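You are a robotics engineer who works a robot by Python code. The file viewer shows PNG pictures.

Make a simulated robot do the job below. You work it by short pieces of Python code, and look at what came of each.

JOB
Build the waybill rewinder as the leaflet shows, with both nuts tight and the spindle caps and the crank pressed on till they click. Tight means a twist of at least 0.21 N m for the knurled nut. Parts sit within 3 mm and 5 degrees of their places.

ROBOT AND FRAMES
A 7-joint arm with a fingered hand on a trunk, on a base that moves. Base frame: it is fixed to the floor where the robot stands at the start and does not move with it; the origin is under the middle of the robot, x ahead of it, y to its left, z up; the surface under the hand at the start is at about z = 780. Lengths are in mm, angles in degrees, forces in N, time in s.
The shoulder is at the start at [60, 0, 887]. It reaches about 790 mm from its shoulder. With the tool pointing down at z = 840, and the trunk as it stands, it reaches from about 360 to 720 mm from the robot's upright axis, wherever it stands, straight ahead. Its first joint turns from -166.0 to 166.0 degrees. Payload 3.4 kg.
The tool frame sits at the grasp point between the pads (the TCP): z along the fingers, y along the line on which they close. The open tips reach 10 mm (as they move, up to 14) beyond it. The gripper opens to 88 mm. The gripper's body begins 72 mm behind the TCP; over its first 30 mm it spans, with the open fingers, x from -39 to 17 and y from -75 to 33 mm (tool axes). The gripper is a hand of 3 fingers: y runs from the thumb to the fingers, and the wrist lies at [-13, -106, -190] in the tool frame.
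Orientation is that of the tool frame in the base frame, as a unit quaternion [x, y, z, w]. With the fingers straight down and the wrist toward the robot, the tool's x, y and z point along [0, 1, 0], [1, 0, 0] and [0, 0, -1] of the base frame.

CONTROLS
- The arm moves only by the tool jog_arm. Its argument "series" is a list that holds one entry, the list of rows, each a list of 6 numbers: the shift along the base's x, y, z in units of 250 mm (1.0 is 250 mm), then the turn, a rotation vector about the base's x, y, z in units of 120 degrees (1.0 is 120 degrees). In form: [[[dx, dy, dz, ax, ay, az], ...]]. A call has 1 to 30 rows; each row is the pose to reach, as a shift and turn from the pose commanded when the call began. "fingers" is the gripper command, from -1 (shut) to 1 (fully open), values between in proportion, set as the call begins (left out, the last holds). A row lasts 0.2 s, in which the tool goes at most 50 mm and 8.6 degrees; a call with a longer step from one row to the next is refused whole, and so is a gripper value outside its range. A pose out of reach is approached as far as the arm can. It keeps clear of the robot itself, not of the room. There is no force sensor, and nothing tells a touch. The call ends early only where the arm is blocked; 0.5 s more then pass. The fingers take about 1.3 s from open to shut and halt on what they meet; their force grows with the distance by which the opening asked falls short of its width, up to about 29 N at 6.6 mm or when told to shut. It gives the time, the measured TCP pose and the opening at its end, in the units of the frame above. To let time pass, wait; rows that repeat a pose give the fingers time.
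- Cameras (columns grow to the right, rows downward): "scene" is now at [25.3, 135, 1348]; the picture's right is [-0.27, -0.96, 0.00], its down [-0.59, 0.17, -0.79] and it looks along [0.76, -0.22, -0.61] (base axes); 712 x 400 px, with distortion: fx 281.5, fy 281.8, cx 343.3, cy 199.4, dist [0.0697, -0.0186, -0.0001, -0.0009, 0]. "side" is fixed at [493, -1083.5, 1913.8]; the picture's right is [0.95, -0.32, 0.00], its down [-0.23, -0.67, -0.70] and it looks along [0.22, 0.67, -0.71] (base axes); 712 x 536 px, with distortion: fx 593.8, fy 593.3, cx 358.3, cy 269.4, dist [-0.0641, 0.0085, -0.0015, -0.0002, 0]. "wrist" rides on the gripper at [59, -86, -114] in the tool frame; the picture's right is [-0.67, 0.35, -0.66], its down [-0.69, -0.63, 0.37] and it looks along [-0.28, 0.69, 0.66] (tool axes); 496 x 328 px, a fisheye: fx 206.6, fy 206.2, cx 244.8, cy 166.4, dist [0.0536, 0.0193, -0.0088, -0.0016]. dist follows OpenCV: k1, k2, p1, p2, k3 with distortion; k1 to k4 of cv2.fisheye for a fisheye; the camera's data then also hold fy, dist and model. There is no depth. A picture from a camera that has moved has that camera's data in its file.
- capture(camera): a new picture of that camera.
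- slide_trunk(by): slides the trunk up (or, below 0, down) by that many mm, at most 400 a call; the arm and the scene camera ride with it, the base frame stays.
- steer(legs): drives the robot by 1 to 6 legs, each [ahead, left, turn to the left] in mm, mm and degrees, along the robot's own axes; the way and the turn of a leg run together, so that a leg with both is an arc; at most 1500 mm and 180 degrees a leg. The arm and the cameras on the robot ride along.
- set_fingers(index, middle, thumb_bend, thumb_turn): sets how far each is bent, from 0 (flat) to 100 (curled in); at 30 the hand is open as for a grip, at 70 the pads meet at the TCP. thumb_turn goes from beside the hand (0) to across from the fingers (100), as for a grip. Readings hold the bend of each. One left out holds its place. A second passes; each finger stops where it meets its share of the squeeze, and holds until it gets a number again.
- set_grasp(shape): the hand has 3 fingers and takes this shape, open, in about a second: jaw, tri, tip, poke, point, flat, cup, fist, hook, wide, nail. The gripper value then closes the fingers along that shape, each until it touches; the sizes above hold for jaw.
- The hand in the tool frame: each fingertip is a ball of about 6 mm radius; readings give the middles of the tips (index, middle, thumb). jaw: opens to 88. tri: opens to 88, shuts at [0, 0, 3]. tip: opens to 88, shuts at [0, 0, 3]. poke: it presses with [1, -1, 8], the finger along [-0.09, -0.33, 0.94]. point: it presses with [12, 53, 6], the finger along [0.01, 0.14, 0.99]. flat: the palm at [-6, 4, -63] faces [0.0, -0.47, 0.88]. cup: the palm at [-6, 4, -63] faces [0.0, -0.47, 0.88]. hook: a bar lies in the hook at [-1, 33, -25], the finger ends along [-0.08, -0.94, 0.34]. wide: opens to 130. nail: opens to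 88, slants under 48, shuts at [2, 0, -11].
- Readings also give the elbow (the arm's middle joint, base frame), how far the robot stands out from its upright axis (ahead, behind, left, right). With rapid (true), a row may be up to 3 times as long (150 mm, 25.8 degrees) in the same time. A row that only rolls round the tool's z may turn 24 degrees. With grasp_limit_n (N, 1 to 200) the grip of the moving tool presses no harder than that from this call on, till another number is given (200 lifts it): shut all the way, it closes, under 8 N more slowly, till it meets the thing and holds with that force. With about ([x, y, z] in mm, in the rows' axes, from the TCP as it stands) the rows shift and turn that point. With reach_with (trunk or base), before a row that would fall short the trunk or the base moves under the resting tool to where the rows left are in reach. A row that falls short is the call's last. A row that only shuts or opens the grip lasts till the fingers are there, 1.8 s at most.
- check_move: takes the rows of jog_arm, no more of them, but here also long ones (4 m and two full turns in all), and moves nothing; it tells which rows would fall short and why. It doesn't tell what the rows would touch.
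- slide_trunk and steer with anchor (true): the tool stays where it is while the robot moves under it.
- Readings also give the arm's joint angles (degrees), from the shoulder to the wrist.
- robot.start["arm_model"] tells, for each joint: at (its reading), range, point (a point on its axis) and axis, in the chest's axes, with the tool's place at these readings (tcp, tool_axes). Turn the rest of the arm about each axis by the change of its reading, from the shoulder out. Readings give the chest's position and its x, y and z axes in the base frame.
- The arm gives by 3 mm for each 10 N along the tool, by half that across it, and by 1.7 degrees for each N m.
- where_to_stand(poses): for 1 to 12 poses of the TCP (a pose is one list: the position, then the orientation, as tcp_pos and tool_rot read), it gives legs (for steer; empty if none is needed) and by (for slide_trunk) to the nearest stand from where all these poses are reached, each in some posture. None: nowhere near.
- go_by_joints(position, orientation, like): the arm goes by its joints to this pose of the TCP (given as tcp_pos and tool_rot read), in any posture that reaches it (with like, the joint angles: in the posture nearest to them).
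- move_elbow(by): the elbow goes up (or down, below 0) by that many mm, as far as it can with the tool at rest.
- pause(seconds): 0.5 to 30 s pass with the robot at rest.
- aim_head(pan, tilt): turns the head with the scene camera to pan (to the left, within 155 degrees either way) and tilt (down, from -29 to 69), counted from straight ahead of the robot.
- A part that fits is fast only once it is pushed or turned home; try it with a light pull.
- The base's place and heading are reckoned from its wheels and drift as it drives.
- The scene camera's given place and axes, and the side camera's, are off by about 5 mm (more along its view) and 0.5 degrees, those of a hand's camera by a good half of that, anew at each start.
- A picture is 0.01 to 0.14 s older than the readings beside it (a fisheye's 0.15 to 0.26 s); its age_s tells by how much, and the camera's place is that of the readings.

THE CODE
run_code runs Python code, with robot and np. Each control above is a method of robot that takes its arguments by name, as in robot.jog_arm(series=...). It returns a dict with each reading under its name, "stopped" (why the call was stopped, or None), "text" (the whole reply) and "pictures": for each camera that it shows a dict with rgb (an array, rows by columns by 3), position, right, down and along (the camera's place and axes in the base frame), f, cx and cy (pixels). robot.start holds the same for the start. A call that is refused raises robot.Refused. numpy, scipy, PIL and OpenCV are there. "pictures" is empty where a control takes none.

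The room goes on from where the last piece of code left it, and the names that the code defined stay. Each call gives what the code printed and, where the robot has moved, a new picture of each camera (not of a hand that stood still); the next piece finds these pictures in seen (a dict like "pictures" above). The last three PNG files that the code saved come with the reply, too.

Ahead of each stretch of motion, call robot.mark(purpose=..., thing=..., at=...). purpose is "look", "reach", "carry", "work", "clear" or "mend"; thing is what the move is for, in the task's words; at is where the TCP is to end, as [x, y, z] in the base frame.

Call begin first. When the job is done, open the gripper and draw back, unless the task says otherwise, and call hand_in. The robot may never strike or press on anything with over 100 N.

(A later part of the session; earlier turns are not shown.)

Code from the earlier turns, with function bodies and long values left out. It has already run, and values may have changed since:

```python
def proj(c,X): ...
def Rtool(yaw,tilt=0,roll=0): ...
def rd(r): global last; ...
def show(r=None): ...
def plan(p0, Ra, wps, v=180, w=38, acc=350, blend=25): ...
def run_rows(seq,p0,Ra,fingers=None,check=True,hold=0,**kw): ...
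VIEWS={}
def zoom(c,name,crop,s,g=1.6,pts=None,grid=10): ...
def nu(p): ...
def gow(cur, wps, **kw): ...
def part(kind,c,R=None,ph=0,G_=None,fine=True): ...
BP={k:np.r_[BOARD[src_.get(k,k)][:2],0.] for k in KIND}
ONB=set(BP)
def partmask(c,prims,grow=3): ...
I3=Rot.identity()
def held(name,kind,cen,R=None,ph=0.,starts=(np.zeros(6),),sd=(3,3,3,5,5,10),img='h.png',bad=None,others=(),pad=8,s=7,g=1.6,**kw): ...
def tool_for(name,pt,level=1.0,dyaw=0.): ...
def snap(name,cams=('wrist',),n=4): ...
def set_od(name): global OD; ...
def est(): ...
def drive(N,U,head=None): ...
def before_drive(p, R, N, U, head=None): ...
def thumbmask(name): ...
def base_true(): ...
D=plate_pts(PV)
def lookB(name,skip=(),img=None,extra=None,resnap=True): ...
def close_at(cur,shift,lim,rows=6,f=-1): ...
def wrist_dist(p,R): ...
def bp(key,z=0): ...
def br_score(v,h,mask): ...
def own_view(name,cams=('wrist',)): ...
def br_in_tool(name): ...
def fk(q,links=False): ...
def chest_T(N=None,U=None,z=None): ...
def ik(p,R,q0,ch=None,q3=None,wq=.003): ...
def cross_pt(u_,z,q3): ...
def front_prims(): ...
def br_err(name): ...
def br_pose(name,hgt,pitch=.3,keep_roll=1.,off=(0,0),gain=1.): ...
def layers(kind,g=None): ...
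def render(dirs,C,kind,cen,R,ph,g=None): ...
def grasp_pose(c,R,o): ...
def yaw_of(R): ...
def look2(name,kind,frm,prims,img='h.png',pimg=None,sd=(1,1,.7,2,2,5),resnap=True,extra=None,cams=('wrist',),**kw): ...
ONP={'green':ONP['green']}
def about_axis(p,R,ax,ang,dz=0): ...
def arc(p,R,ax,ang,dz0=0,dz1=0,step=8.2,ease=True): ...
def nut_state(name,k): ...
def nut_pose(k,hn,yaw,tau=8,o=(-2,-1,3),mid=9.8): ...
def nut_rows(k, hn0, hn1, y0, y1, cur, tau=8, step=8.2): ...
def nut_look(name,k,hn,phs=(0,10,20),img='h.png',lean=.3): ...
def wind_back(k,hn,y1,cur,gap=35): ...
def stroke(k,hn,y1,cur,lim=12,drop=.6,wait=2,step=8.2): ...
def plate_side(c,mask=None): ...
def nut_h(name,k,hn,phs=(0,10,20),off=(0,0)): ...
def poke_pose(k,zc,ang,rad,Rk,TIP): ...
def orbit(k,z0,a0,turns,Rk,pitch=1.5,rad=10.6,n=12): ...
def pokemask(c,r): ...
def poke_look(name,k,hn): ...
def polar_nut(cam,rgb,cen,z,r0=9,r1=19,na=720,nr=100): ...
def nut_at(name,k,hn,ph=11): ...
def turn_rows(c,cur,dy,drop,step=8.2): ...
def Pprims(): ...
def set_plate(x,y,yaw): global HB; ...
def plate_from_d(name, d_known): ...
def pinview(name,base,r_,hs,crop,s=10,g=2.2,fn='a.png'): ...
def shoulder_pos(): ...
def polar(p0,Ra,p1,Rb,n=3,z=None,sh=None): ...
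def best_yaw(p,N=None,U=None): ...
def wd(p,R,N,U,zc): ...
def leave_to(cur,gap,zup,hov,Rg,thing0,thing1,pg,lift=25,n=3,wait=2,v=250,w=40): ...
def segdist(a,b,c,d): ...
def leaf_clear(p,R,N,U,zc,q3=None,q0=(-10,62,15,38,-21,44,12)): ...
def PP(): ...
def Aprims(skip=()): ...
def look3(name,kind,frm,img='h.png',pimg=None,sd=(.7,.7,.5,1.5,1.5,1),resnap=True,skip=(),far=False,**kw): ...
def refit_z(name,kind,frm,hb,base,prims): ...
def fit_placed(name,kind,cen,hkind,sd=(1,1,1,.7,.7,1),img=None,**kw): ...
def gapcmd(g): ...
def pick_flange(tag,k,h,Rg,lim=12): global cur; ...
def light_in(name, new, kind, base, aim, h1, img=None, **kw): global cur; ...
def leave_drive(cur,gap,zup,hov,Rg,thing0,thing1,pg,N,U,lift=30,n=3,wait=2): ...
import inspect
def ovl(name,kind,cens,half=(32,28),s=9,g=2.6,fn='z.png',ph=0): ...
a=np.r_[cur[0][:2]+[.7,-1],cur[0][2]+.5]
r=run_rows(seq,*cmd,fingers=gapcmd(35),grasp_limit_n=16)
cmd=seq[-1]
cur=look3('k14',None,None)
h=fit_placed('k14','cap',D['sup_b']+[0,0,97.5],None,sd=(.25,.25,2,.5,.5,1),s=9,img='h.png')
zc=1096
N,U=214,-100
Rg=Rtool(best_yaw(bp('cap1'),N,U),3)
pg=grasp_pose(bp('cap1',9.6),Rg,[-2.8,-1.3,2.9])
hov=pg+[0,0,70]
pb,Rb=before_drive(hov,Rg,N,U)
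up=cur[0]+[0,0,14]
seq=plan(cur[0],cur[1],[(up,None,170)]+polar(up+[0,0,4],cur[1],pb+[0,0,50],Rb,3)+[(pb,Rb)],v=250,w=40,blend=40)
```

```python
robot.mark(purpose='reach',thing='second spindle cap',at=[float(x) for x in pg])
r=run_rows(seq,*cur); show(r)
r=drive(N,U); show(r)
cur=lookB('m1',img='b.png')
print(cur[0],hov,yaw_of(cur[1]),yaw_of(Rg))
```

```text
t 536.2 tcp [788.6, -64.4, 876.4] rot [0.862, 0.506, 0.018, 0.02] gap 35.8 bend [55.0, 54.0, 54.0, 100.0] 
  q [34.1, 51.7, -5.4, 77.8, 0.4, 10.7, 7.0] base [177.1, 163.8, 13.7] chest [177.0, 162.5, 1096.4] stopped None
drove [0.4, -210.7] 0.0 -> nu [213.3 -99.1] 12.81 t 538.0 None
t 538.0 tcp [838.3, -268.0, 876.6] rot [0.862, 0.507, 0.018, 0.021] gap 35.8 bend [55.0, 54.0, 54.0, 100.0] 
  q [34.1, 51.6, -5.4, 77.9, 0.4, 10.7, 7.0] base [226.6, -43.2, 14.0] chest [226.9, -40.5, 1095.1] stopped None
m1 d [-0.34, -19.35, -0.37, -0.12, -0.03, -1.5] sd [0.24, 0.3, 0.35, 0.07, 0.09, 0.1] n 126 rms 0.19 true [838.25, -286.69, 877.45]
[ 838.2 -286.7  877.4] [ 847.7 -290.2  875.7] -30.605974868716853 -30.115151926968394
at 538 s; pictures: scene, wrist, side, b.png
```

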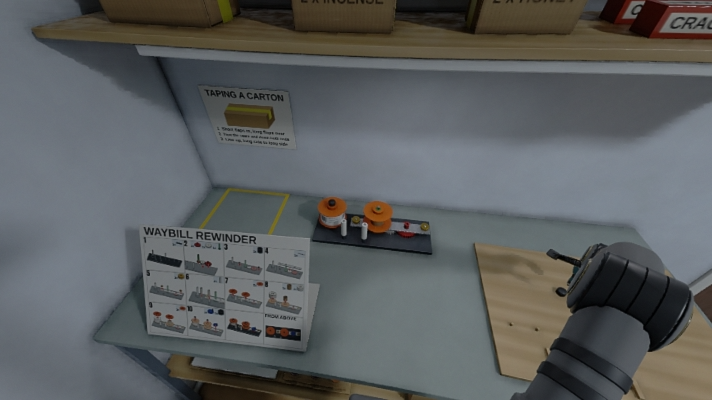

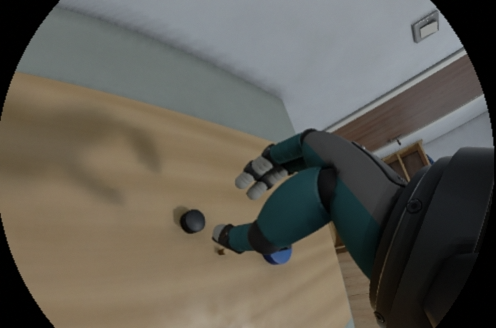

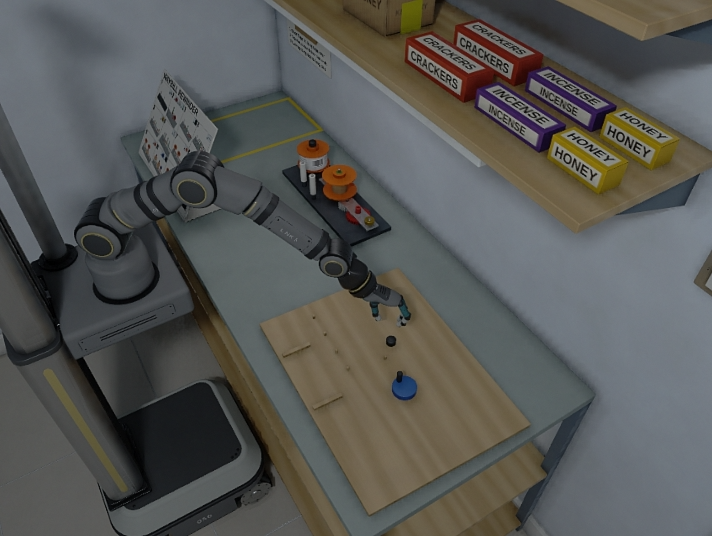

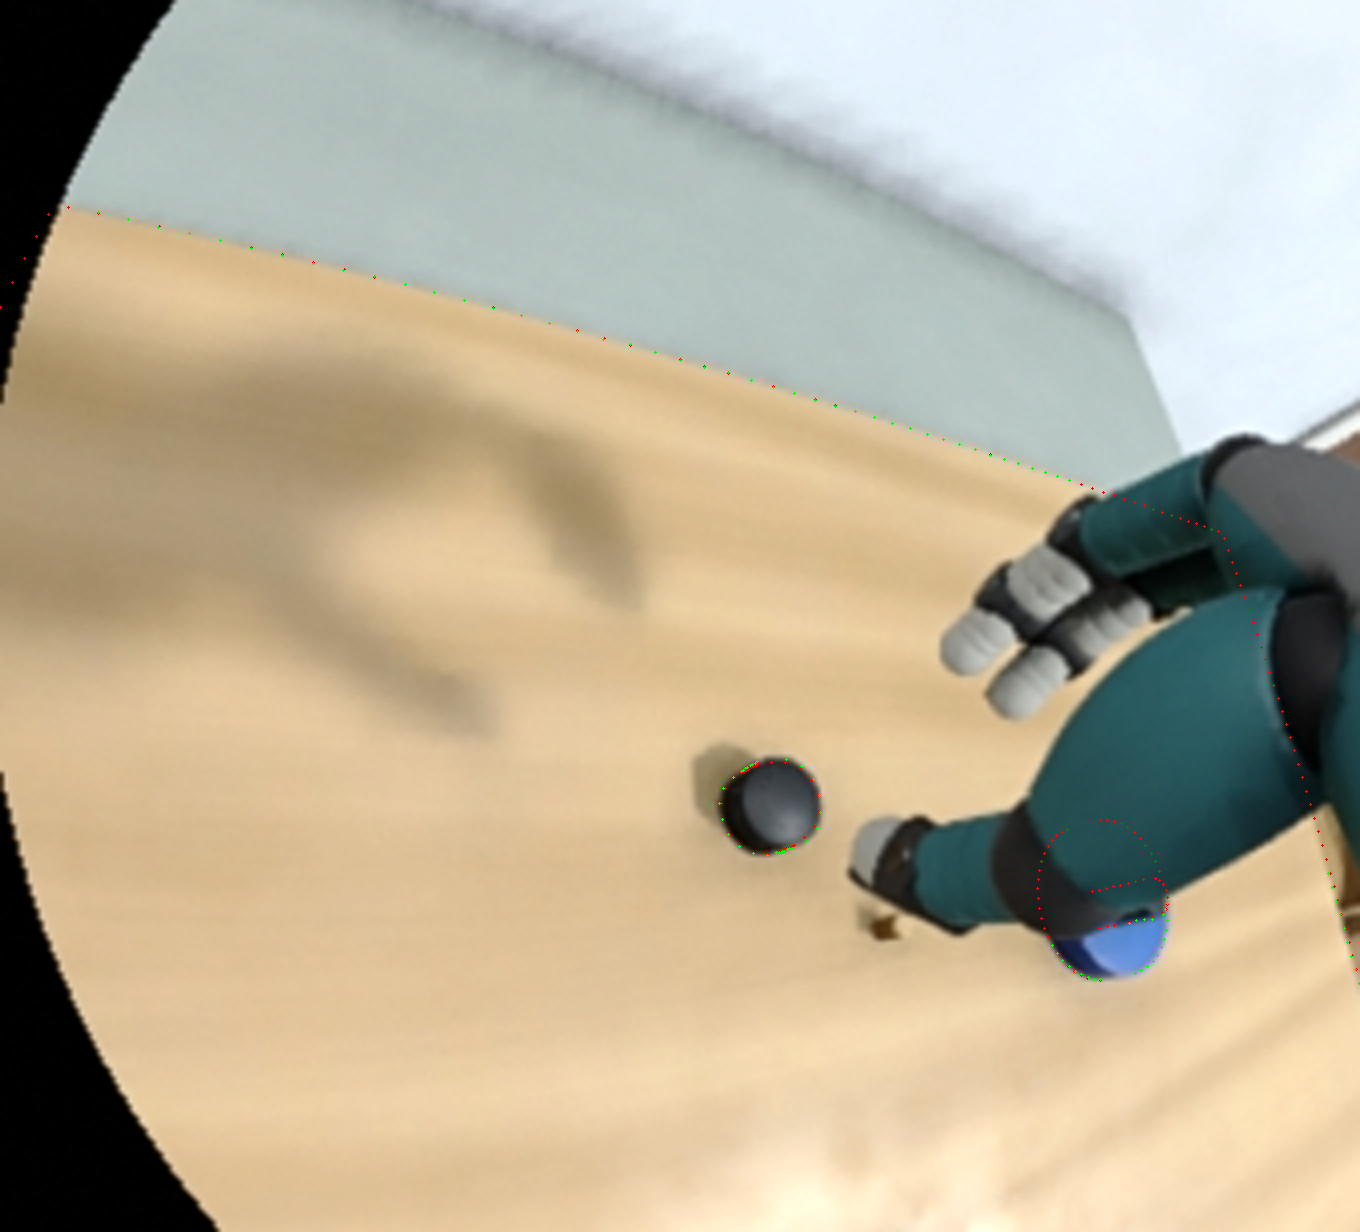

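```python
r=gow(cur,[(pg+[0,0,22],Rg),(pg,Rg,60)],v=150,hold=1)
cur=lookB('m2',extra=None)
h=held('m2','cap',bp('cap1'),I3,0,sd=(2,2,.3,.5,.5,1),bad=thumbmask('m2'),img='h.png',s=9)
print(cur[0]-pg, h[0]-bp('cap1'), VIEWS['m2']['inhand'][0], last['fingertips'])
```

```text
rows 6 t 539.6 tcp [847.6, -272.0, 806.3] moved-asked [-0.1 -0.5  1.5] gap 35.8 q [34.4, 64.2, -5.3, 69.4, 0.6, 7.1, 7.1]
m2 d [0.31, -20.97, 0.88, 0.08, -0.03, -1.25] sd [0.25, 0.35, 0.3, 0.08, 0.09, 0.12] n 93 rms 0.1 true [846.99, -291.45, 807.07]
m2 cap cost 311 c [845.18, -291.92, 793.15] lean [0.18, -0.23] ph 0.0 | in tool [-1.36, -1.96, 13.84] axis [0.12, 2.87] sd [0.13, 0.16, 0.19, 0.34, 0.38, 0.0]
[-0.7 -1.3  1.4] [-0.1  0.1  0. ] [-1.4 -2.  13.8] [[5.7, 22.5, 3.3], [-9.6, 23.3, 2.2], [-0.3, -23.9, 2.9]]
at 540 s; pictures: scene, wrist, side, h.png
```

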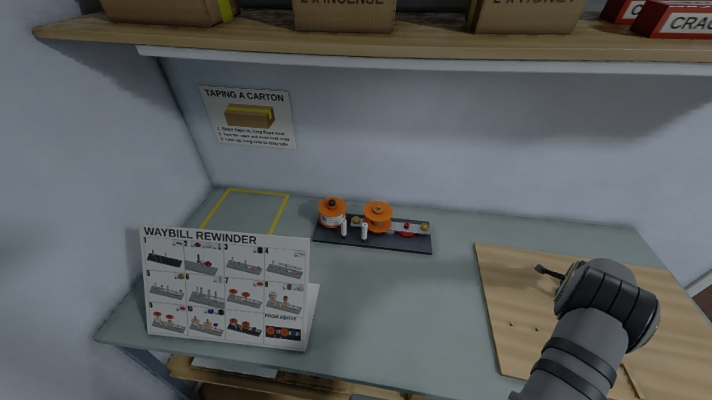

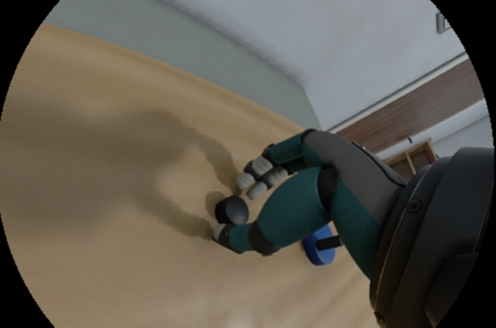

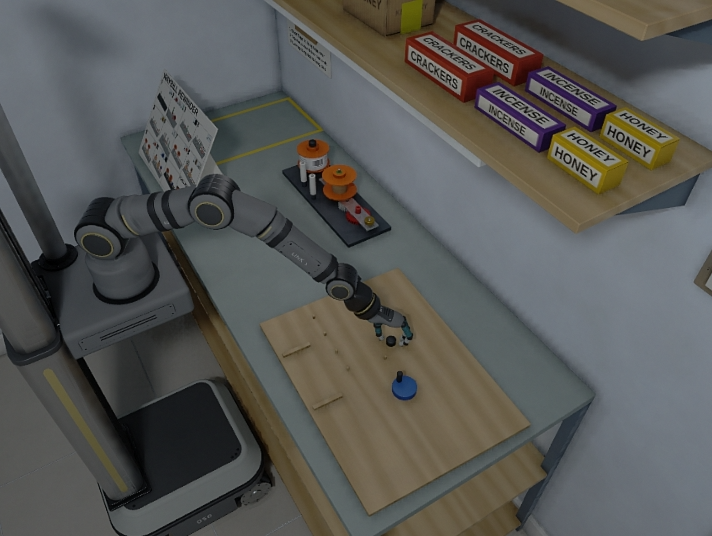

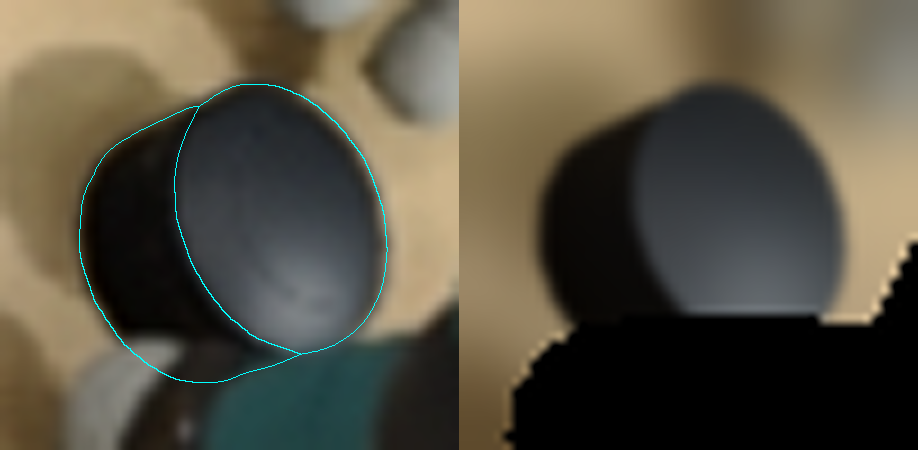

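```python
r=close_at(cur,[.6,1.1,-1.7],16,rows=5)
snap('m3'); v=VIEWS['m3']
cur=lookB('m3',skip=('cap1',),resnap=False,extra=partmask(VIEWS['m2']['cam'],part('cap',*VIEWS['m2']['held']),6))
h=held('m3','cap',bp('cap1',.7),I3,0,sd=(1.2,1.2,1,1.5,1.5,1),bad=thumbmask('m3'),img='h.png',s=9)
print(cur[0]-pg, h[0]-bp('cap1'), VIEWS['m3']['inhand'][0], last['fingertips'])
```

```text
t 541.2 gap 17.9 tips [[4.3, 13.5, 2.6], [-10.1, 15.3, 3.0], [1.1, -14.2, 2.4]] None
m3 d [-0.45, -19.88, -0.71, 0.07, 0.03, -1.32] sd [0.42, 0.78, 0.37, 0.1, 0.11, 0.18] n 75 rms 0.06 true [847.89, -289.85, 803.93]
m3 cap cost 268 c [845.8, -292.06, 794.64] lean [0.42, -1.21] ph 0.0 | in tool [-2.99, -1.14, 9.24] axis [-0.66, 3.58] sd [0.25, 0.31, 0.35, 0.77, 0.74, 0.0]
[ 0.2  0.3 -1.8] [ 0.5 -0.   1.5] [-3.  -1.1  9.2] [[4.3, 13.5, 2.6], [-10.1, 15.3, 3.0], [1.1, -14.2, 2.4]]
at 541 s; pictures: scene, wrist, side, h.png
```

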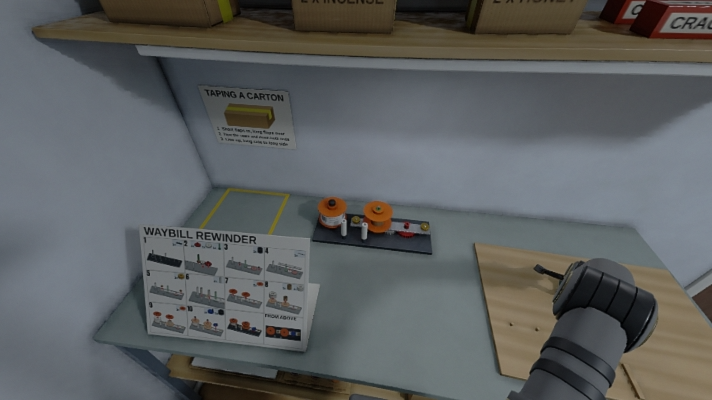

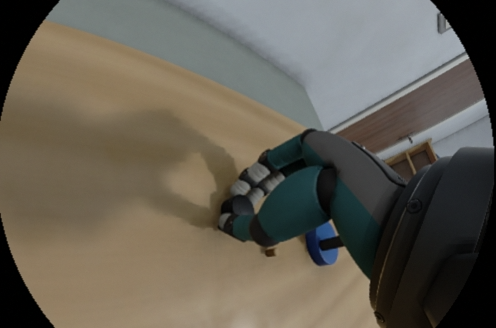

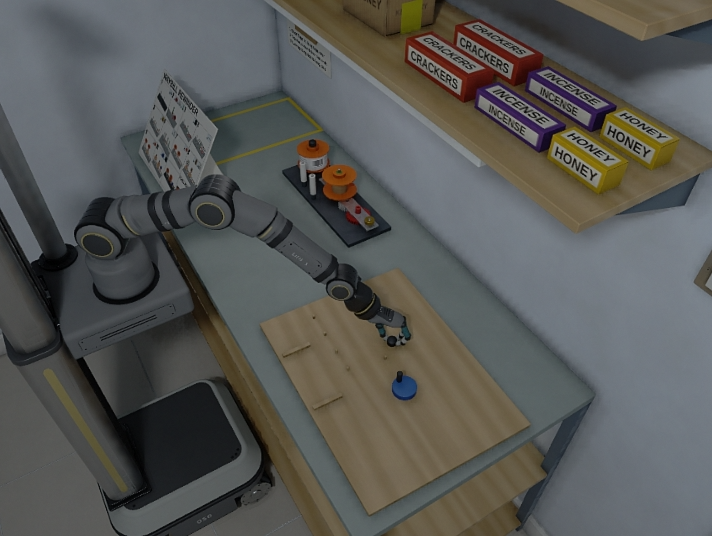

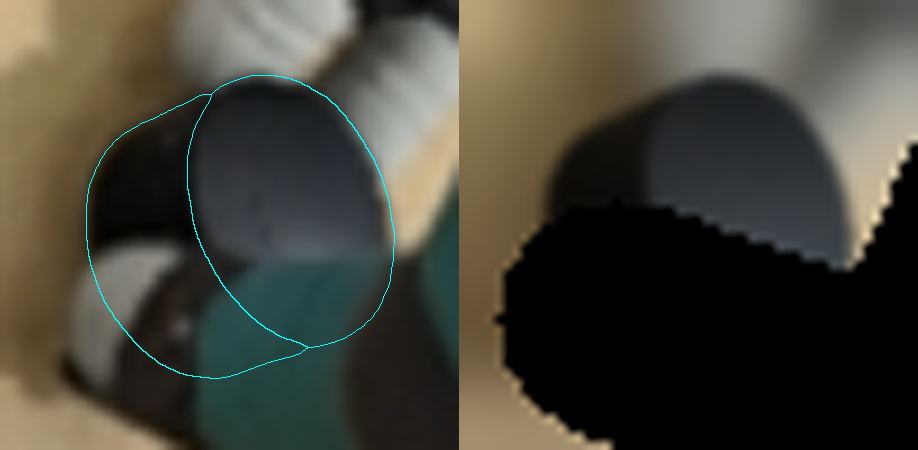

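```python
ONB.discard('cap1')
cB=cur; bB=base_true()
set_od('k14'); cP=est(); bP=base_true()
print(cB[0],yaw_of(cB[1]),cP[0],yaw_of(cP[1])); print(nu(bB[0]),bB[1],nu(bP[0]),bP[1])
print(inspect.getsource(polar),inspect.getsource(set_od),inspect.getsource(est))
cur=cP
o,Q,_=VIEWS['m3']['inhand']
Rl=Rtool(best_yaw(D['lo_b']),3); hv=grasp_pose(D['lo_b']+[0,0,106+20],Rl,o)
up=cur[0]+[0,0,26]
seq=plan(cur[0],cur[1],[(up,None,90),(up+[0,0,25],None,200)]+polar(up+[0,0,60],cur[1],hv+[0,0,14],Rl,3)+[(hv,Rl,120)],v=250,w=40,blend=30)
for p,R in seq: print(nu(p),round(yaw_of(R)),round(wrist_dist(p,R)))
```

```text
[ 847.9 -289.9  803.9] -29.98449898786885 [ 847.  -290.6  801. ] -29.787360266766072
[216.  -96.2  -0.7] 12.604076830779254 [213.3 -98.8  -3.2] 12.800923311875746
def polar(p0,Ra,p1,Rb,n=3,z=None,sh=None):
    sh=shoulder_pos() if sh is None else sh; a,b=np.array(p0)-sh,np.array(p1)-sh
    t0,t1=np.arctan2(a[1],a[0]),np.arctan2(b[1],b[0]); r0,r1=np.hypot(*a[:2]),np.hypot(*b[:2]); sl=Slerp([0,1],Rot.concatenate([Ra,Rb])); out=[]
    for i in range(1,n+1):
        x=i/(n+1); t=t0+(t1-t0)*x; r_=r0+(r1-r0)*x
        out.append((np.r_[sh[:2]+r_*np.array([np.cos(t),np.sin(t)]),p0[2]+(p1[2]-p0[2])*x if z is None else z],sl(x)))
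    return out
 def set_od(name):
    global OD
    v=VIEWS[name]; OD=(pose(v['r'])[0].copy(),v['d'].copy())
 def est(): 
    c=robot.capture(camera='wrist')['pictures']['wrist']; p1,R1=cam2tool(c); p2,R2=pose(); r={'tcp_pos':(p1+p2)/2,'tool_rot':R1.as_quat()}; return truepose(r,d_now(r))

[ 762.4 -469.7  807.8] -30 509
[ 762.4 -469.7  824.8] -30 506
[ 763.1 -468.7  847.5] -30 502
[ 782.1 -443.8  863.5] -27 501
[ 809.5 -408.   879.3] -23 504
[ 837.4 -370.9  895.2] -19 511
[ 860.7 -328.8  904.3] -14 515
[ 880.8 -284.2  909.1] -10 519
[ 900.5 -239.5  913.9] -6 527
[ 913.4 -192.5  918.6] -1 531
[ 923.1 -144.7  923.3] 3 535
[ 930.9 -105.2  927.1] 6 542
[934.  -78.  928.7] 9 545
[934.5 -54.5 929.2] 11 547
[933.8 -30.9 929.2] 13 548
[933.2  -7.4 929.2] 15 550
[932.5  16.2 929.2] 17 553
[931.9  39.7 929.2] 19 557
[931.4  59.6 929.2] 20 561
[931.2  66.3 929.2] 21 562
at 541 s; pictures: none, as the robot has not moved
```

```python
seq=plan(cur[0],cur[1],[(up,None,90),(up+[0,0,25],None,200)]+polar(up+[0,0,60],cur[1],hv+[0,0,14],Rl,3)+[(hv,Rl,200)],v=250,w=40,blend=30)
robot.mark(purpose='carry',thing='second spindle cap',at=[float(x) for x in grasp_pose(D['lo_b']+[0,0,98.7],Rl,o)])
r=run_rows(seq,*cur,hold=1); show(r)
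cur=look3('m4','cap','m3',img='h.png',pimg='p.png',far=True,s=9)
print(VIEWS['m4']['held'][0]-D['lo_b'],VIEWS['m4']['inhand'][0],last['fingertips'])
```

```text
t 546.0 tcp [895.3, 291.1, 931.8] rot [0.557, 0.83, 0.025, 0.016] gap 16.1 bend [65.0, 62.0, 63.0, 100.0] 
  q [-13.0, 72.7, 1.1, 28.4, -6.3, 38.8, 8.1] base [226.6, -43.1, 14.0] chest [226.4, -40.1, 1095.9] stopped None
m4 d [9.9, -19.95, -0.2, -0.04, -0.05, -0.93] sd [0.08, 0.08, 0.1, 0.04, 0.04, 0.02] n 718 rms 0.33 true [905.09, 270.2, 931.66]
m4 cap cost 258 c [907.3, 266.46, 923.16] lean [0.17, -0.8] ph 0.0 | in tool [-4.27, 0.21, 8.54] axis [-0.89, 3.26] sd [0.29, 0.08, 0.28, 0.47, 0.58, 0.0]
[ 13.    0.1 129.2] [-4.3  0.2  8.5] [[4.8, 11.7, 2.9], [-9.6, 15.5, 3.5], [0.1, -14.0, 2.2]]
at 546 s; pictures: scene, wrist, side, p.png, h.png
```

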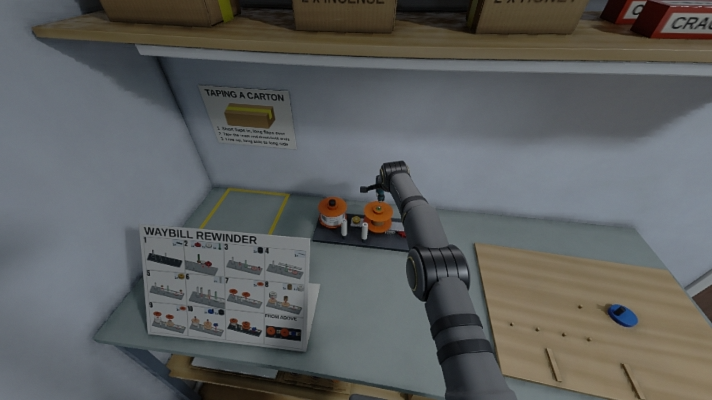

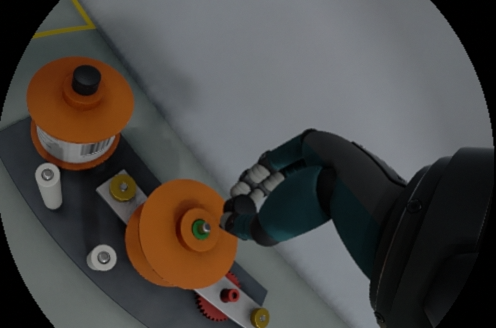

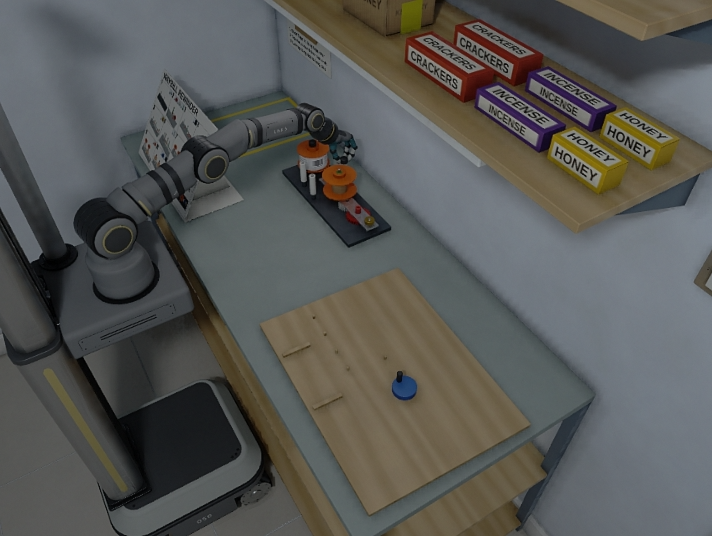

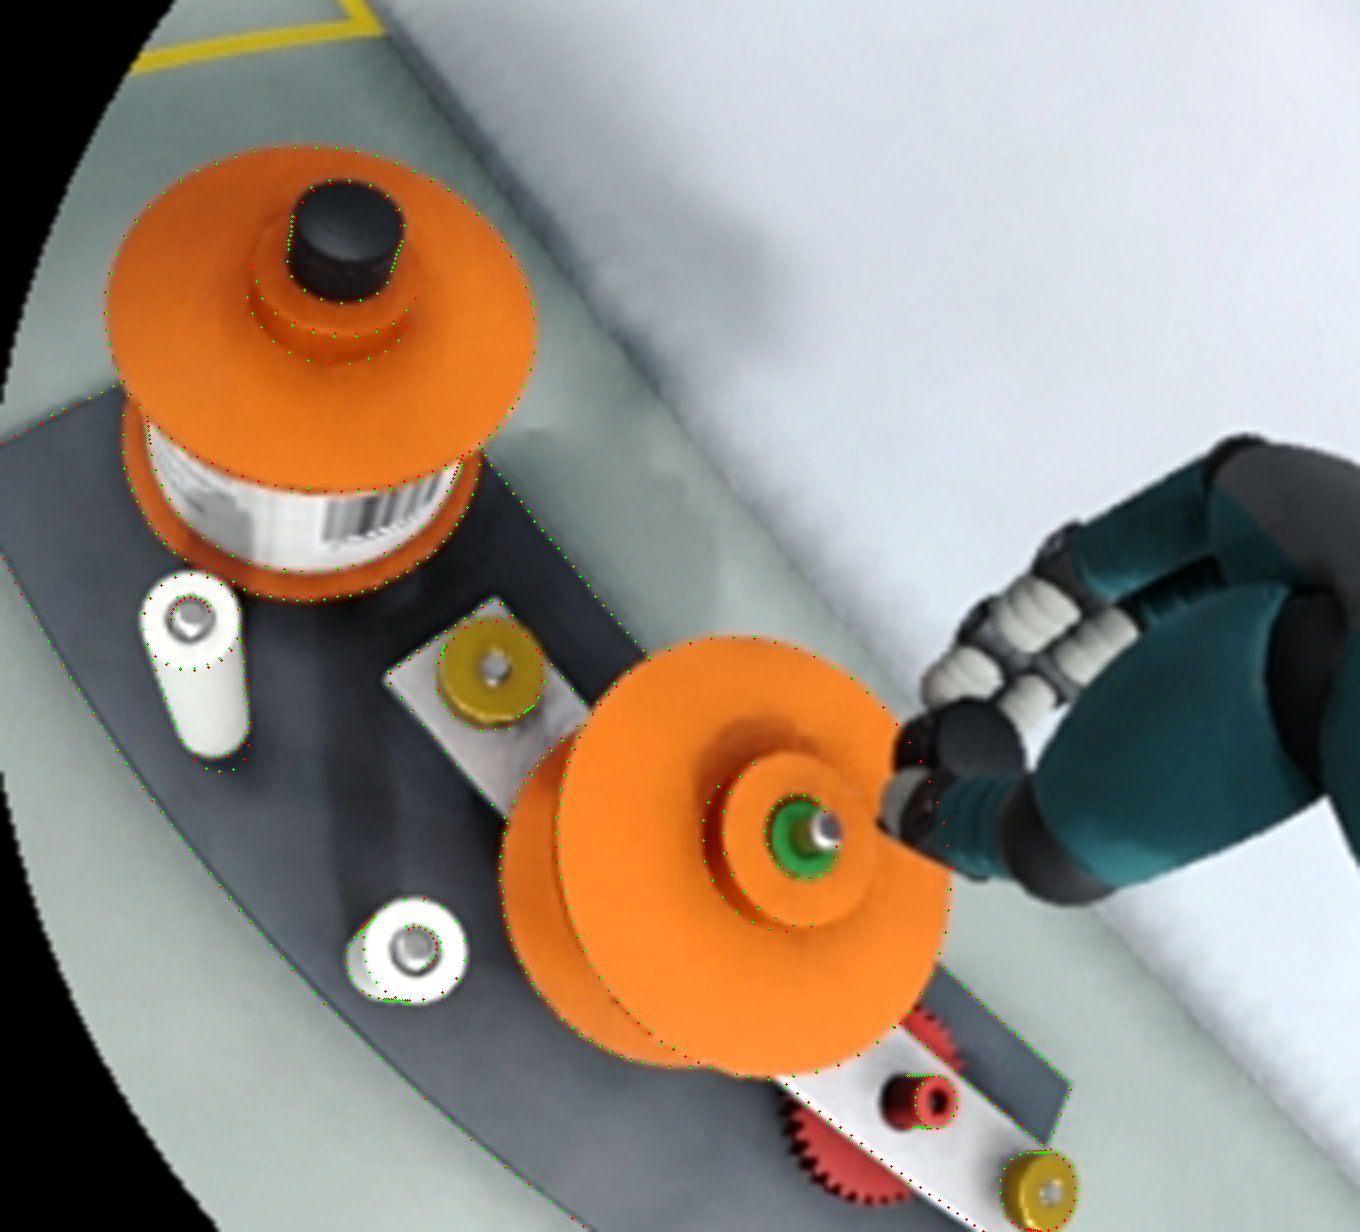

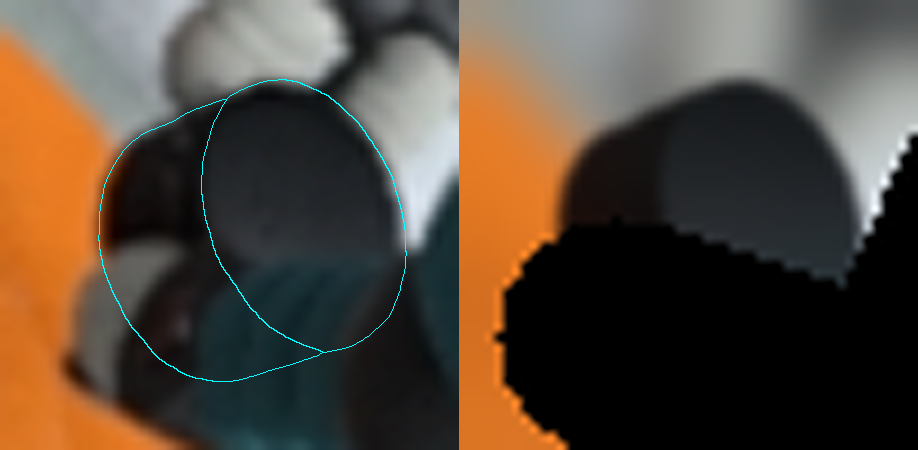

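```python
tg,Rt=tool_for('m4',D['lo_b']+[.6,.4,109.5],level=0)
r=gow(cur,[(tg+[0,0,7],Rt),(tg,Rt,30)],v=60,hold=1,blend=5)
cur=look3('m5','cap','m4',img='h.png',s=9)
print(VIEWS['m5']['held'][0]-D['lo_b'],VIEWS['m5']['inhand'][0],last['fingertips'])
v=VIEWS['m5']; c=v['cam']; th=np.linspace(0,2*np.pi,30)
uv=proj(c,np.array([v['held'][0]]))[0]; x0,y0=int(uv[0])-45,int(uv[1])-40
_=zoom(c,'z.png',(x0,y0,x0+90,y0+80),10,g=2.2,pts=[(proj(c,D['lo_b']+np.c_[4*np.cos(th),4*np.sin(th),105+0*th]),(0,255,255)),(proj(c,D['lo_b']+np.c_[7.9*np.cos(th),7.9*np.sin(th),96+0*th]),(255,255,255))])
```

```text
rows 4 t 547.1 tcp [882.9, 291.8, 911.6] moved-asked [ 0.   0.4 -0.5] gap 16.8 q [-13.9, 68.2, 0.0, 40.3, -6.8, 31.5, 10.0]
m5 d [10.63, -21.15, 3.09, -0.06, -0.03, -0.94] sd [0.07, 0.07, 0.1, 0.04, 0.04, 0.02] n 723 rms 0.41 true [893.83, 269.32, 914.56]
m5 cap cost 270 c [895.94, 265.59, 906.14] lean [0.12, -0.76] ph 0.0 | in tool [-4.22, 0.12, 8.44] axis [-0.86, 3.19] sd [0.34, 0.09, 0.32, 0.58, 0.65, 0.0]
[  1.7  -0.8 112.2] [-4.2  0.1  8.4] [[4.8, 11.7, 2.9], [-9.6, 15.5, 3.5], [0.1, -14.0, 2.2]]
at 547 s; pictures: scene, wrist, side, h.png, z.png
```

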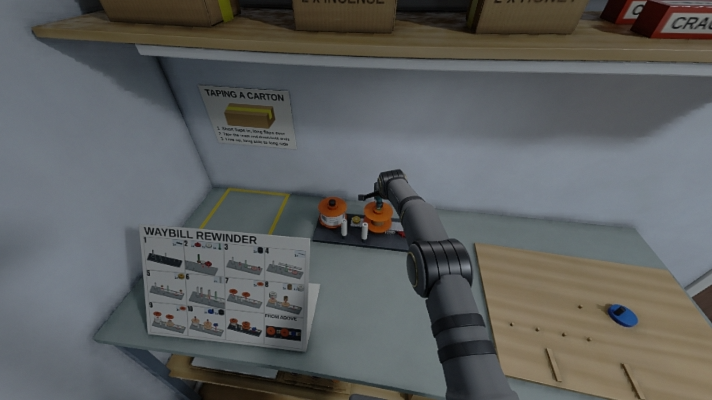

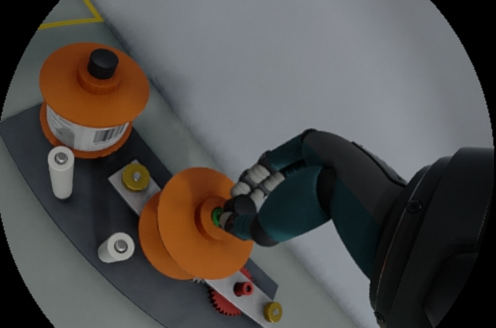

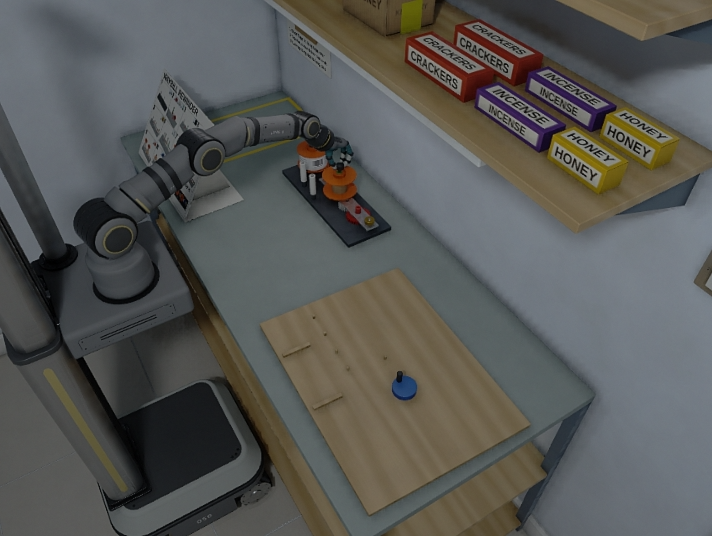

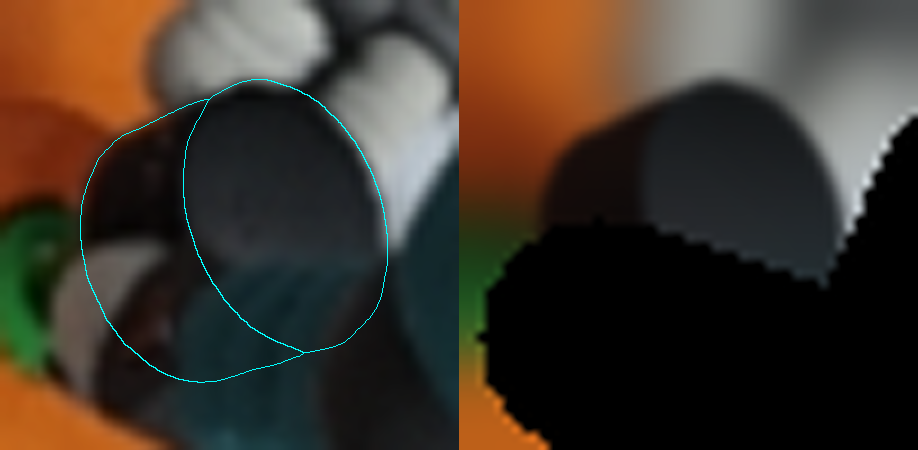

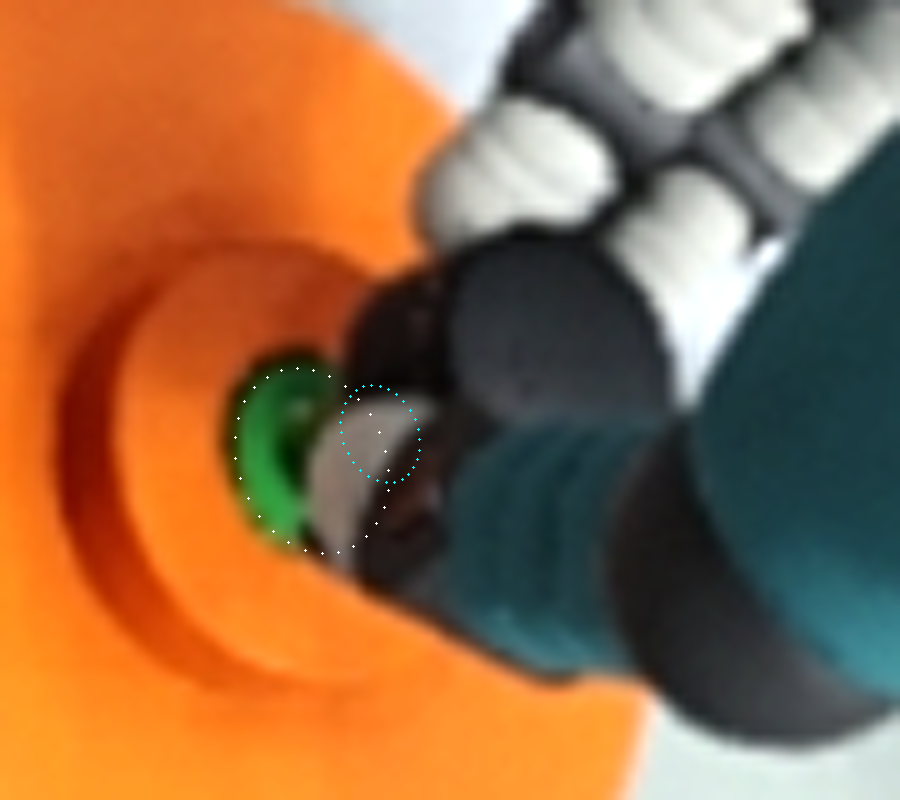

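```python
h=light_in('m5','m6','cap',D['lo_b'],np.array([.5,.4]),102.3,s=9,img='h.png')
print(cur[0], VIEWS['m6']['inhand'][0])
```

```text
m6 d [10.92, -20.74, -0.19, -0.08, 0.06, -0.98] sd [0.06, 0.06, 0.09, 0.03, 0.04, 0.02] n 693 rms 0.36 true [892.09, 270.4, 902.14]
m6 cap cost 237 c [894.21, 266.81, 893.9] lean [-0.91, -0.95] ph 0.0 | in tool [-4.1, 0.2, 8.28] axis [-0.68, 2.15] sd [0.34, 0.1, 0.32, 0.77, 0.81, 0.0]
part [ -0.1   0.4 100. ] short [-0.6 -0.1 -2.5] [[4.8, 11.0, 2.3], [-9.1, 13.7, 2.2], [0.6, -13.7, 1.7]]
[892.1 270.4 902.1] [-4.1  0.2  8.3]
at 549 s; pictures: scene, wrist, side, h.png
```

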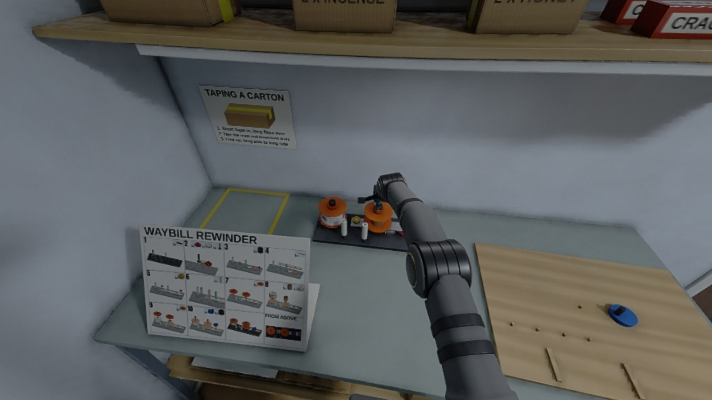

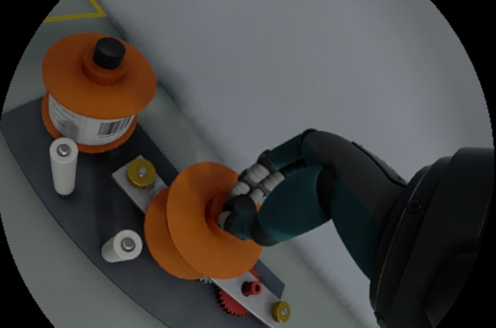

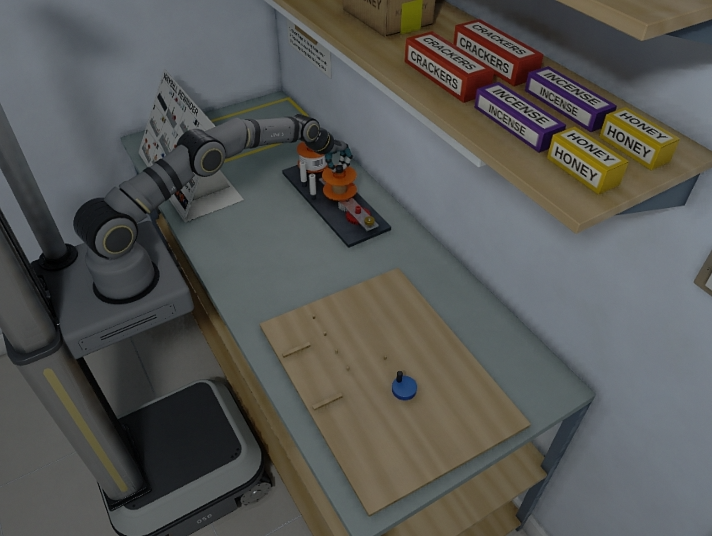

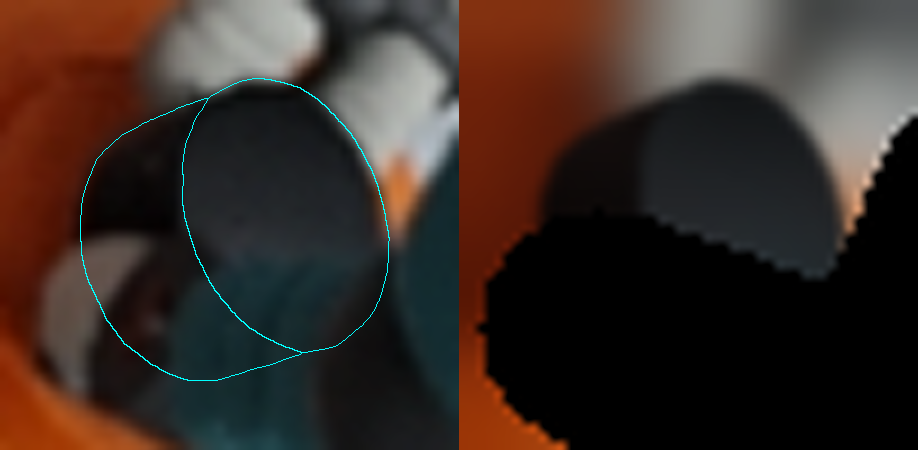

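```python
robot.mark(purpose='work',thing='second spindle cap',at=[float(x) for x in cur[0]+[0,0,-3.5]])
p0=np.array(last['tcp_pos']); c0=cur
seq=[(cur[0]+[0,0,-z],cur[1]) for z in (2.5,5.5,8.5,11,12.5)]
r=run_rows(seq,*c0,hold=1); show(r); cmd=seq[-1]; print(np.array(r['tcp_pos'])-p0)
cur=look3('m7',None,None)
h=fit_placed('m7','cap',D['lo_b']+[0,0,97.5],None,sd=(.25,.25,2,.5,.5,1),img='h.png',s=9); print(h[0]-D['lo_b'],'short',cur[0]-seq[-1][0],last['fingertips'])
ovl('m7','cap',[D['lo_b']+[0,0,97.3],D['lo_b']+[0,0,98.7]])
```

```text
t 550.1 tcp [881.2, 292.1, 899.2] rot [0.557, 0.83, 0.027, 0.017] gap 17.6 bend [67.0, 64.0, 63.0, 100.0] 
  q [-14.1, 69.4, -0.2, 40.7, -6.9, 29.5, 10.5] base [226.5, -43.1, 14.0] chest [225.5, -41.2, 1096.4] stopped None
[-0.3  0.4 -2.8]
m7 d [9.76, -20.99, 0.61, -0.13, 0.09, -0.98] sd [0.06, 0.06, 0.09, 0.03, 0.04, 0.02] n 682 rms 0.4 true [891.82, 270.8, 899.5]
m7 cap cost 223 c [894.36, 266.81, 892.52] lean [-0.04, 0.04] ph 0.0 | in tool [-4.64, 0.48, 7.02] axis [0.1, 3.63] sd [0.21, 0.1, 0.2, 0.45, 0.46, 0.0]
[ 0.1  0.4 98.6] short [-0.3  0.4  9.9] [[4.8, 11.0, 2.3], [-9.1, 13.7, 2.2], [0.8, -13.1, 2.2]]
at 550 s; pictures: scene, wrist, side, h.png, z.png
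```

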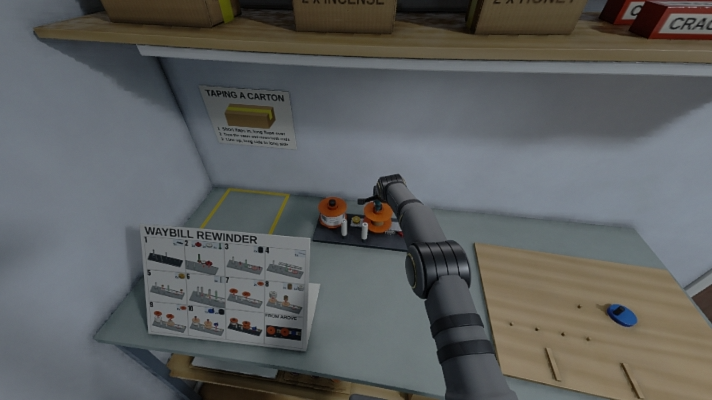

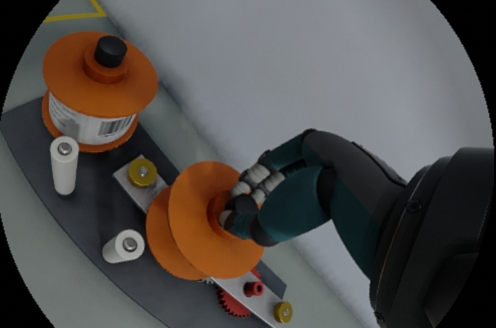

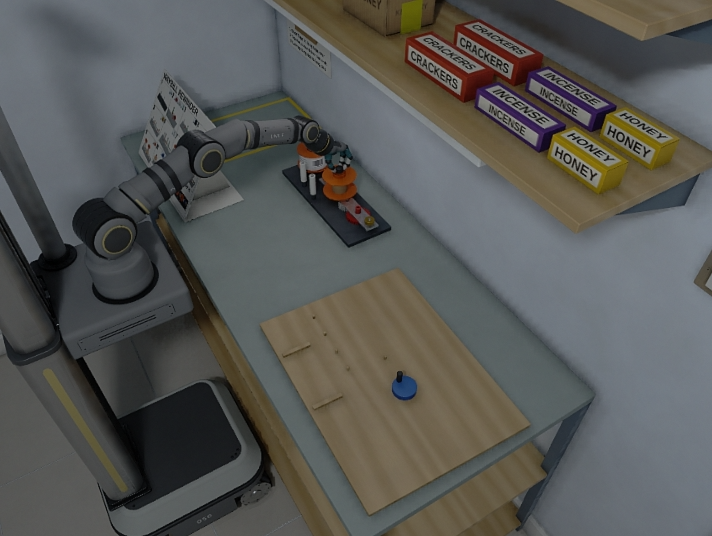

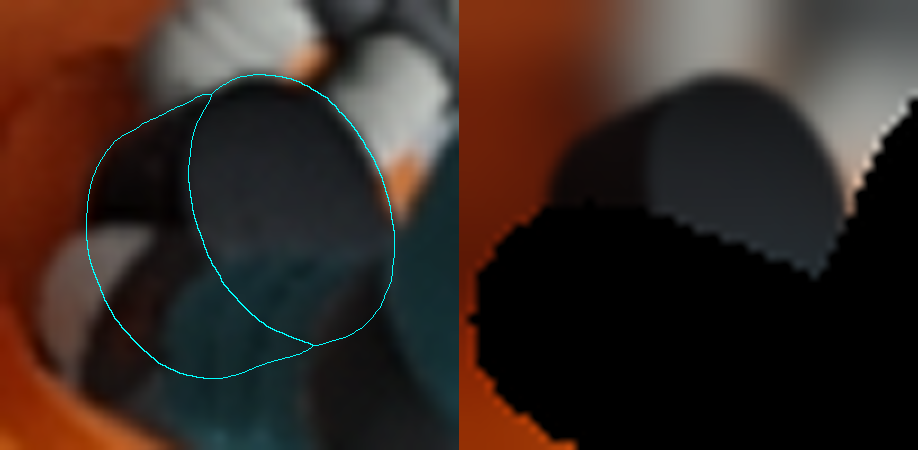

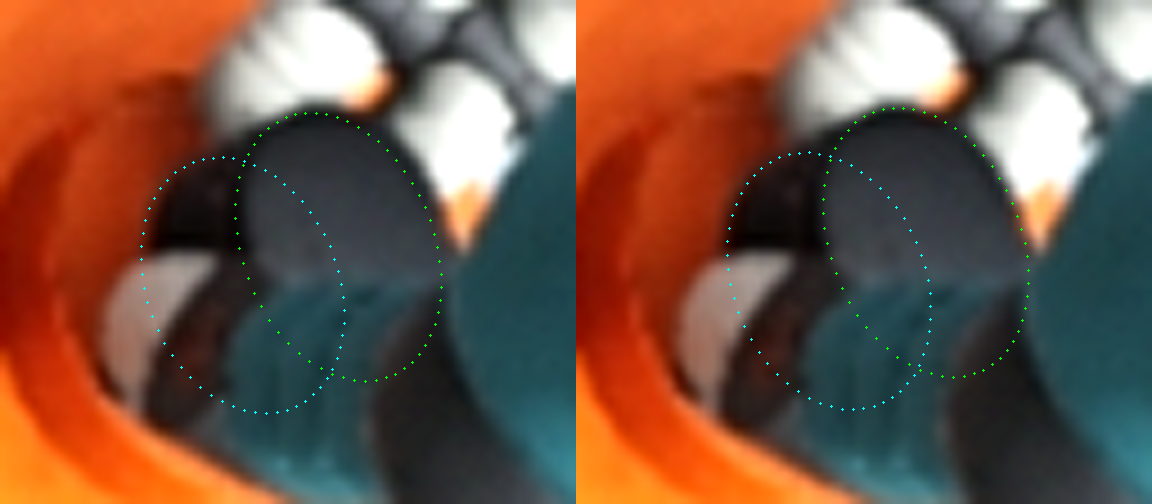

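```python
Rc=c0[1]
pg=grasp_pose(D['lo_b']+[0,0,98.7+10.4],Rc,[-2.6,-1.0,2.9]); print(pg,cur[0],cmd[0])
a=np.r_[cmd[0][:2],cur[0][2]-1.5]
seq=[(cmd[0]+(a-cmd[0])*.6,Rc),(a,Rc),(a+(pg-a)*.3,Rc),(a+(pg-a)*.75,Rc),(pg,Rc)]
r=run_rows(seq,*cmd,fingers=gapcmd(28),hold=1); show(r); cmd=seq[-1]
cur=look3('m8',None,None)
h=fit_placed('m8','cap',D['lo_b']+[0,0,98.5],None,sd=(.25,.25,2,.5,.5,1),img='h.png',s=9)
print(h[0]-D['lo_b'], 'off',cur[0]-pg,last['fingertips'])
h1=fit_placed('m8','cap',D['sup_b']+[0,0,97.3],None,sd=(.25,.25,2,.5,.5,1),img='h2.png',s=9); print(h1[0]-D['sup_b'])
```

```text
[894.1 269.1 906. ] [891.8 270.8 899.5] [892.1 270.4 889.6]
t 551.8 tcp [882.9, 289.8, 904.9] rot [0.556, 0.83, 0.025, 0.016] gap 25.6 bend [58.0, 58.0, 58.0, 100.0] 
  q [-13.7, 68.8, 0.0, 40.3, -6.8, 30.8, 9.9] base [226.6, -43.1, 14.0] chest [225.2, -40.4, 1097.3] stopped None
m8 d [10.12, -20.57, -0.26, -0.08, 0.03, -0.95] sd [0.07, 0.07, 0.09, 0.04, 0.04, 0.02] n 673 rms 0.4 true [894.56, 268.82, 905.74]
m8 cap cost 230 c [894.32, 266.82, 892.87] lean [-0.22, -0.17] ph 0.0 | in tool [-1.76, -1.69, 12.79] axis [-0.17, 3.05] sd [0.2, 0.11, 0.21, 0.42, 0.37, 0.0]
[ 0.   0.4 98.9] off [ 0.5 -0.3 -0.3] [[4.7, 19.3, 3.5], [-10.1, 19.6, 3.1], [-0.2, -20.5, 2.4]]
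m8 cap cost 171 c [857.19, 422.47, 890.97] lean [0.1, 0.03] ph 0.0 | in tool [156.77, 19.95, 15.7] axis [-0.1, 3.42] sd [0.12, 0.18, 0.34, 0.13, 0.36, 0.0]
[-0.1 -0.1 97. ]
at 552 s; pictures: scene, wrist, side, h.png, h2.png
```

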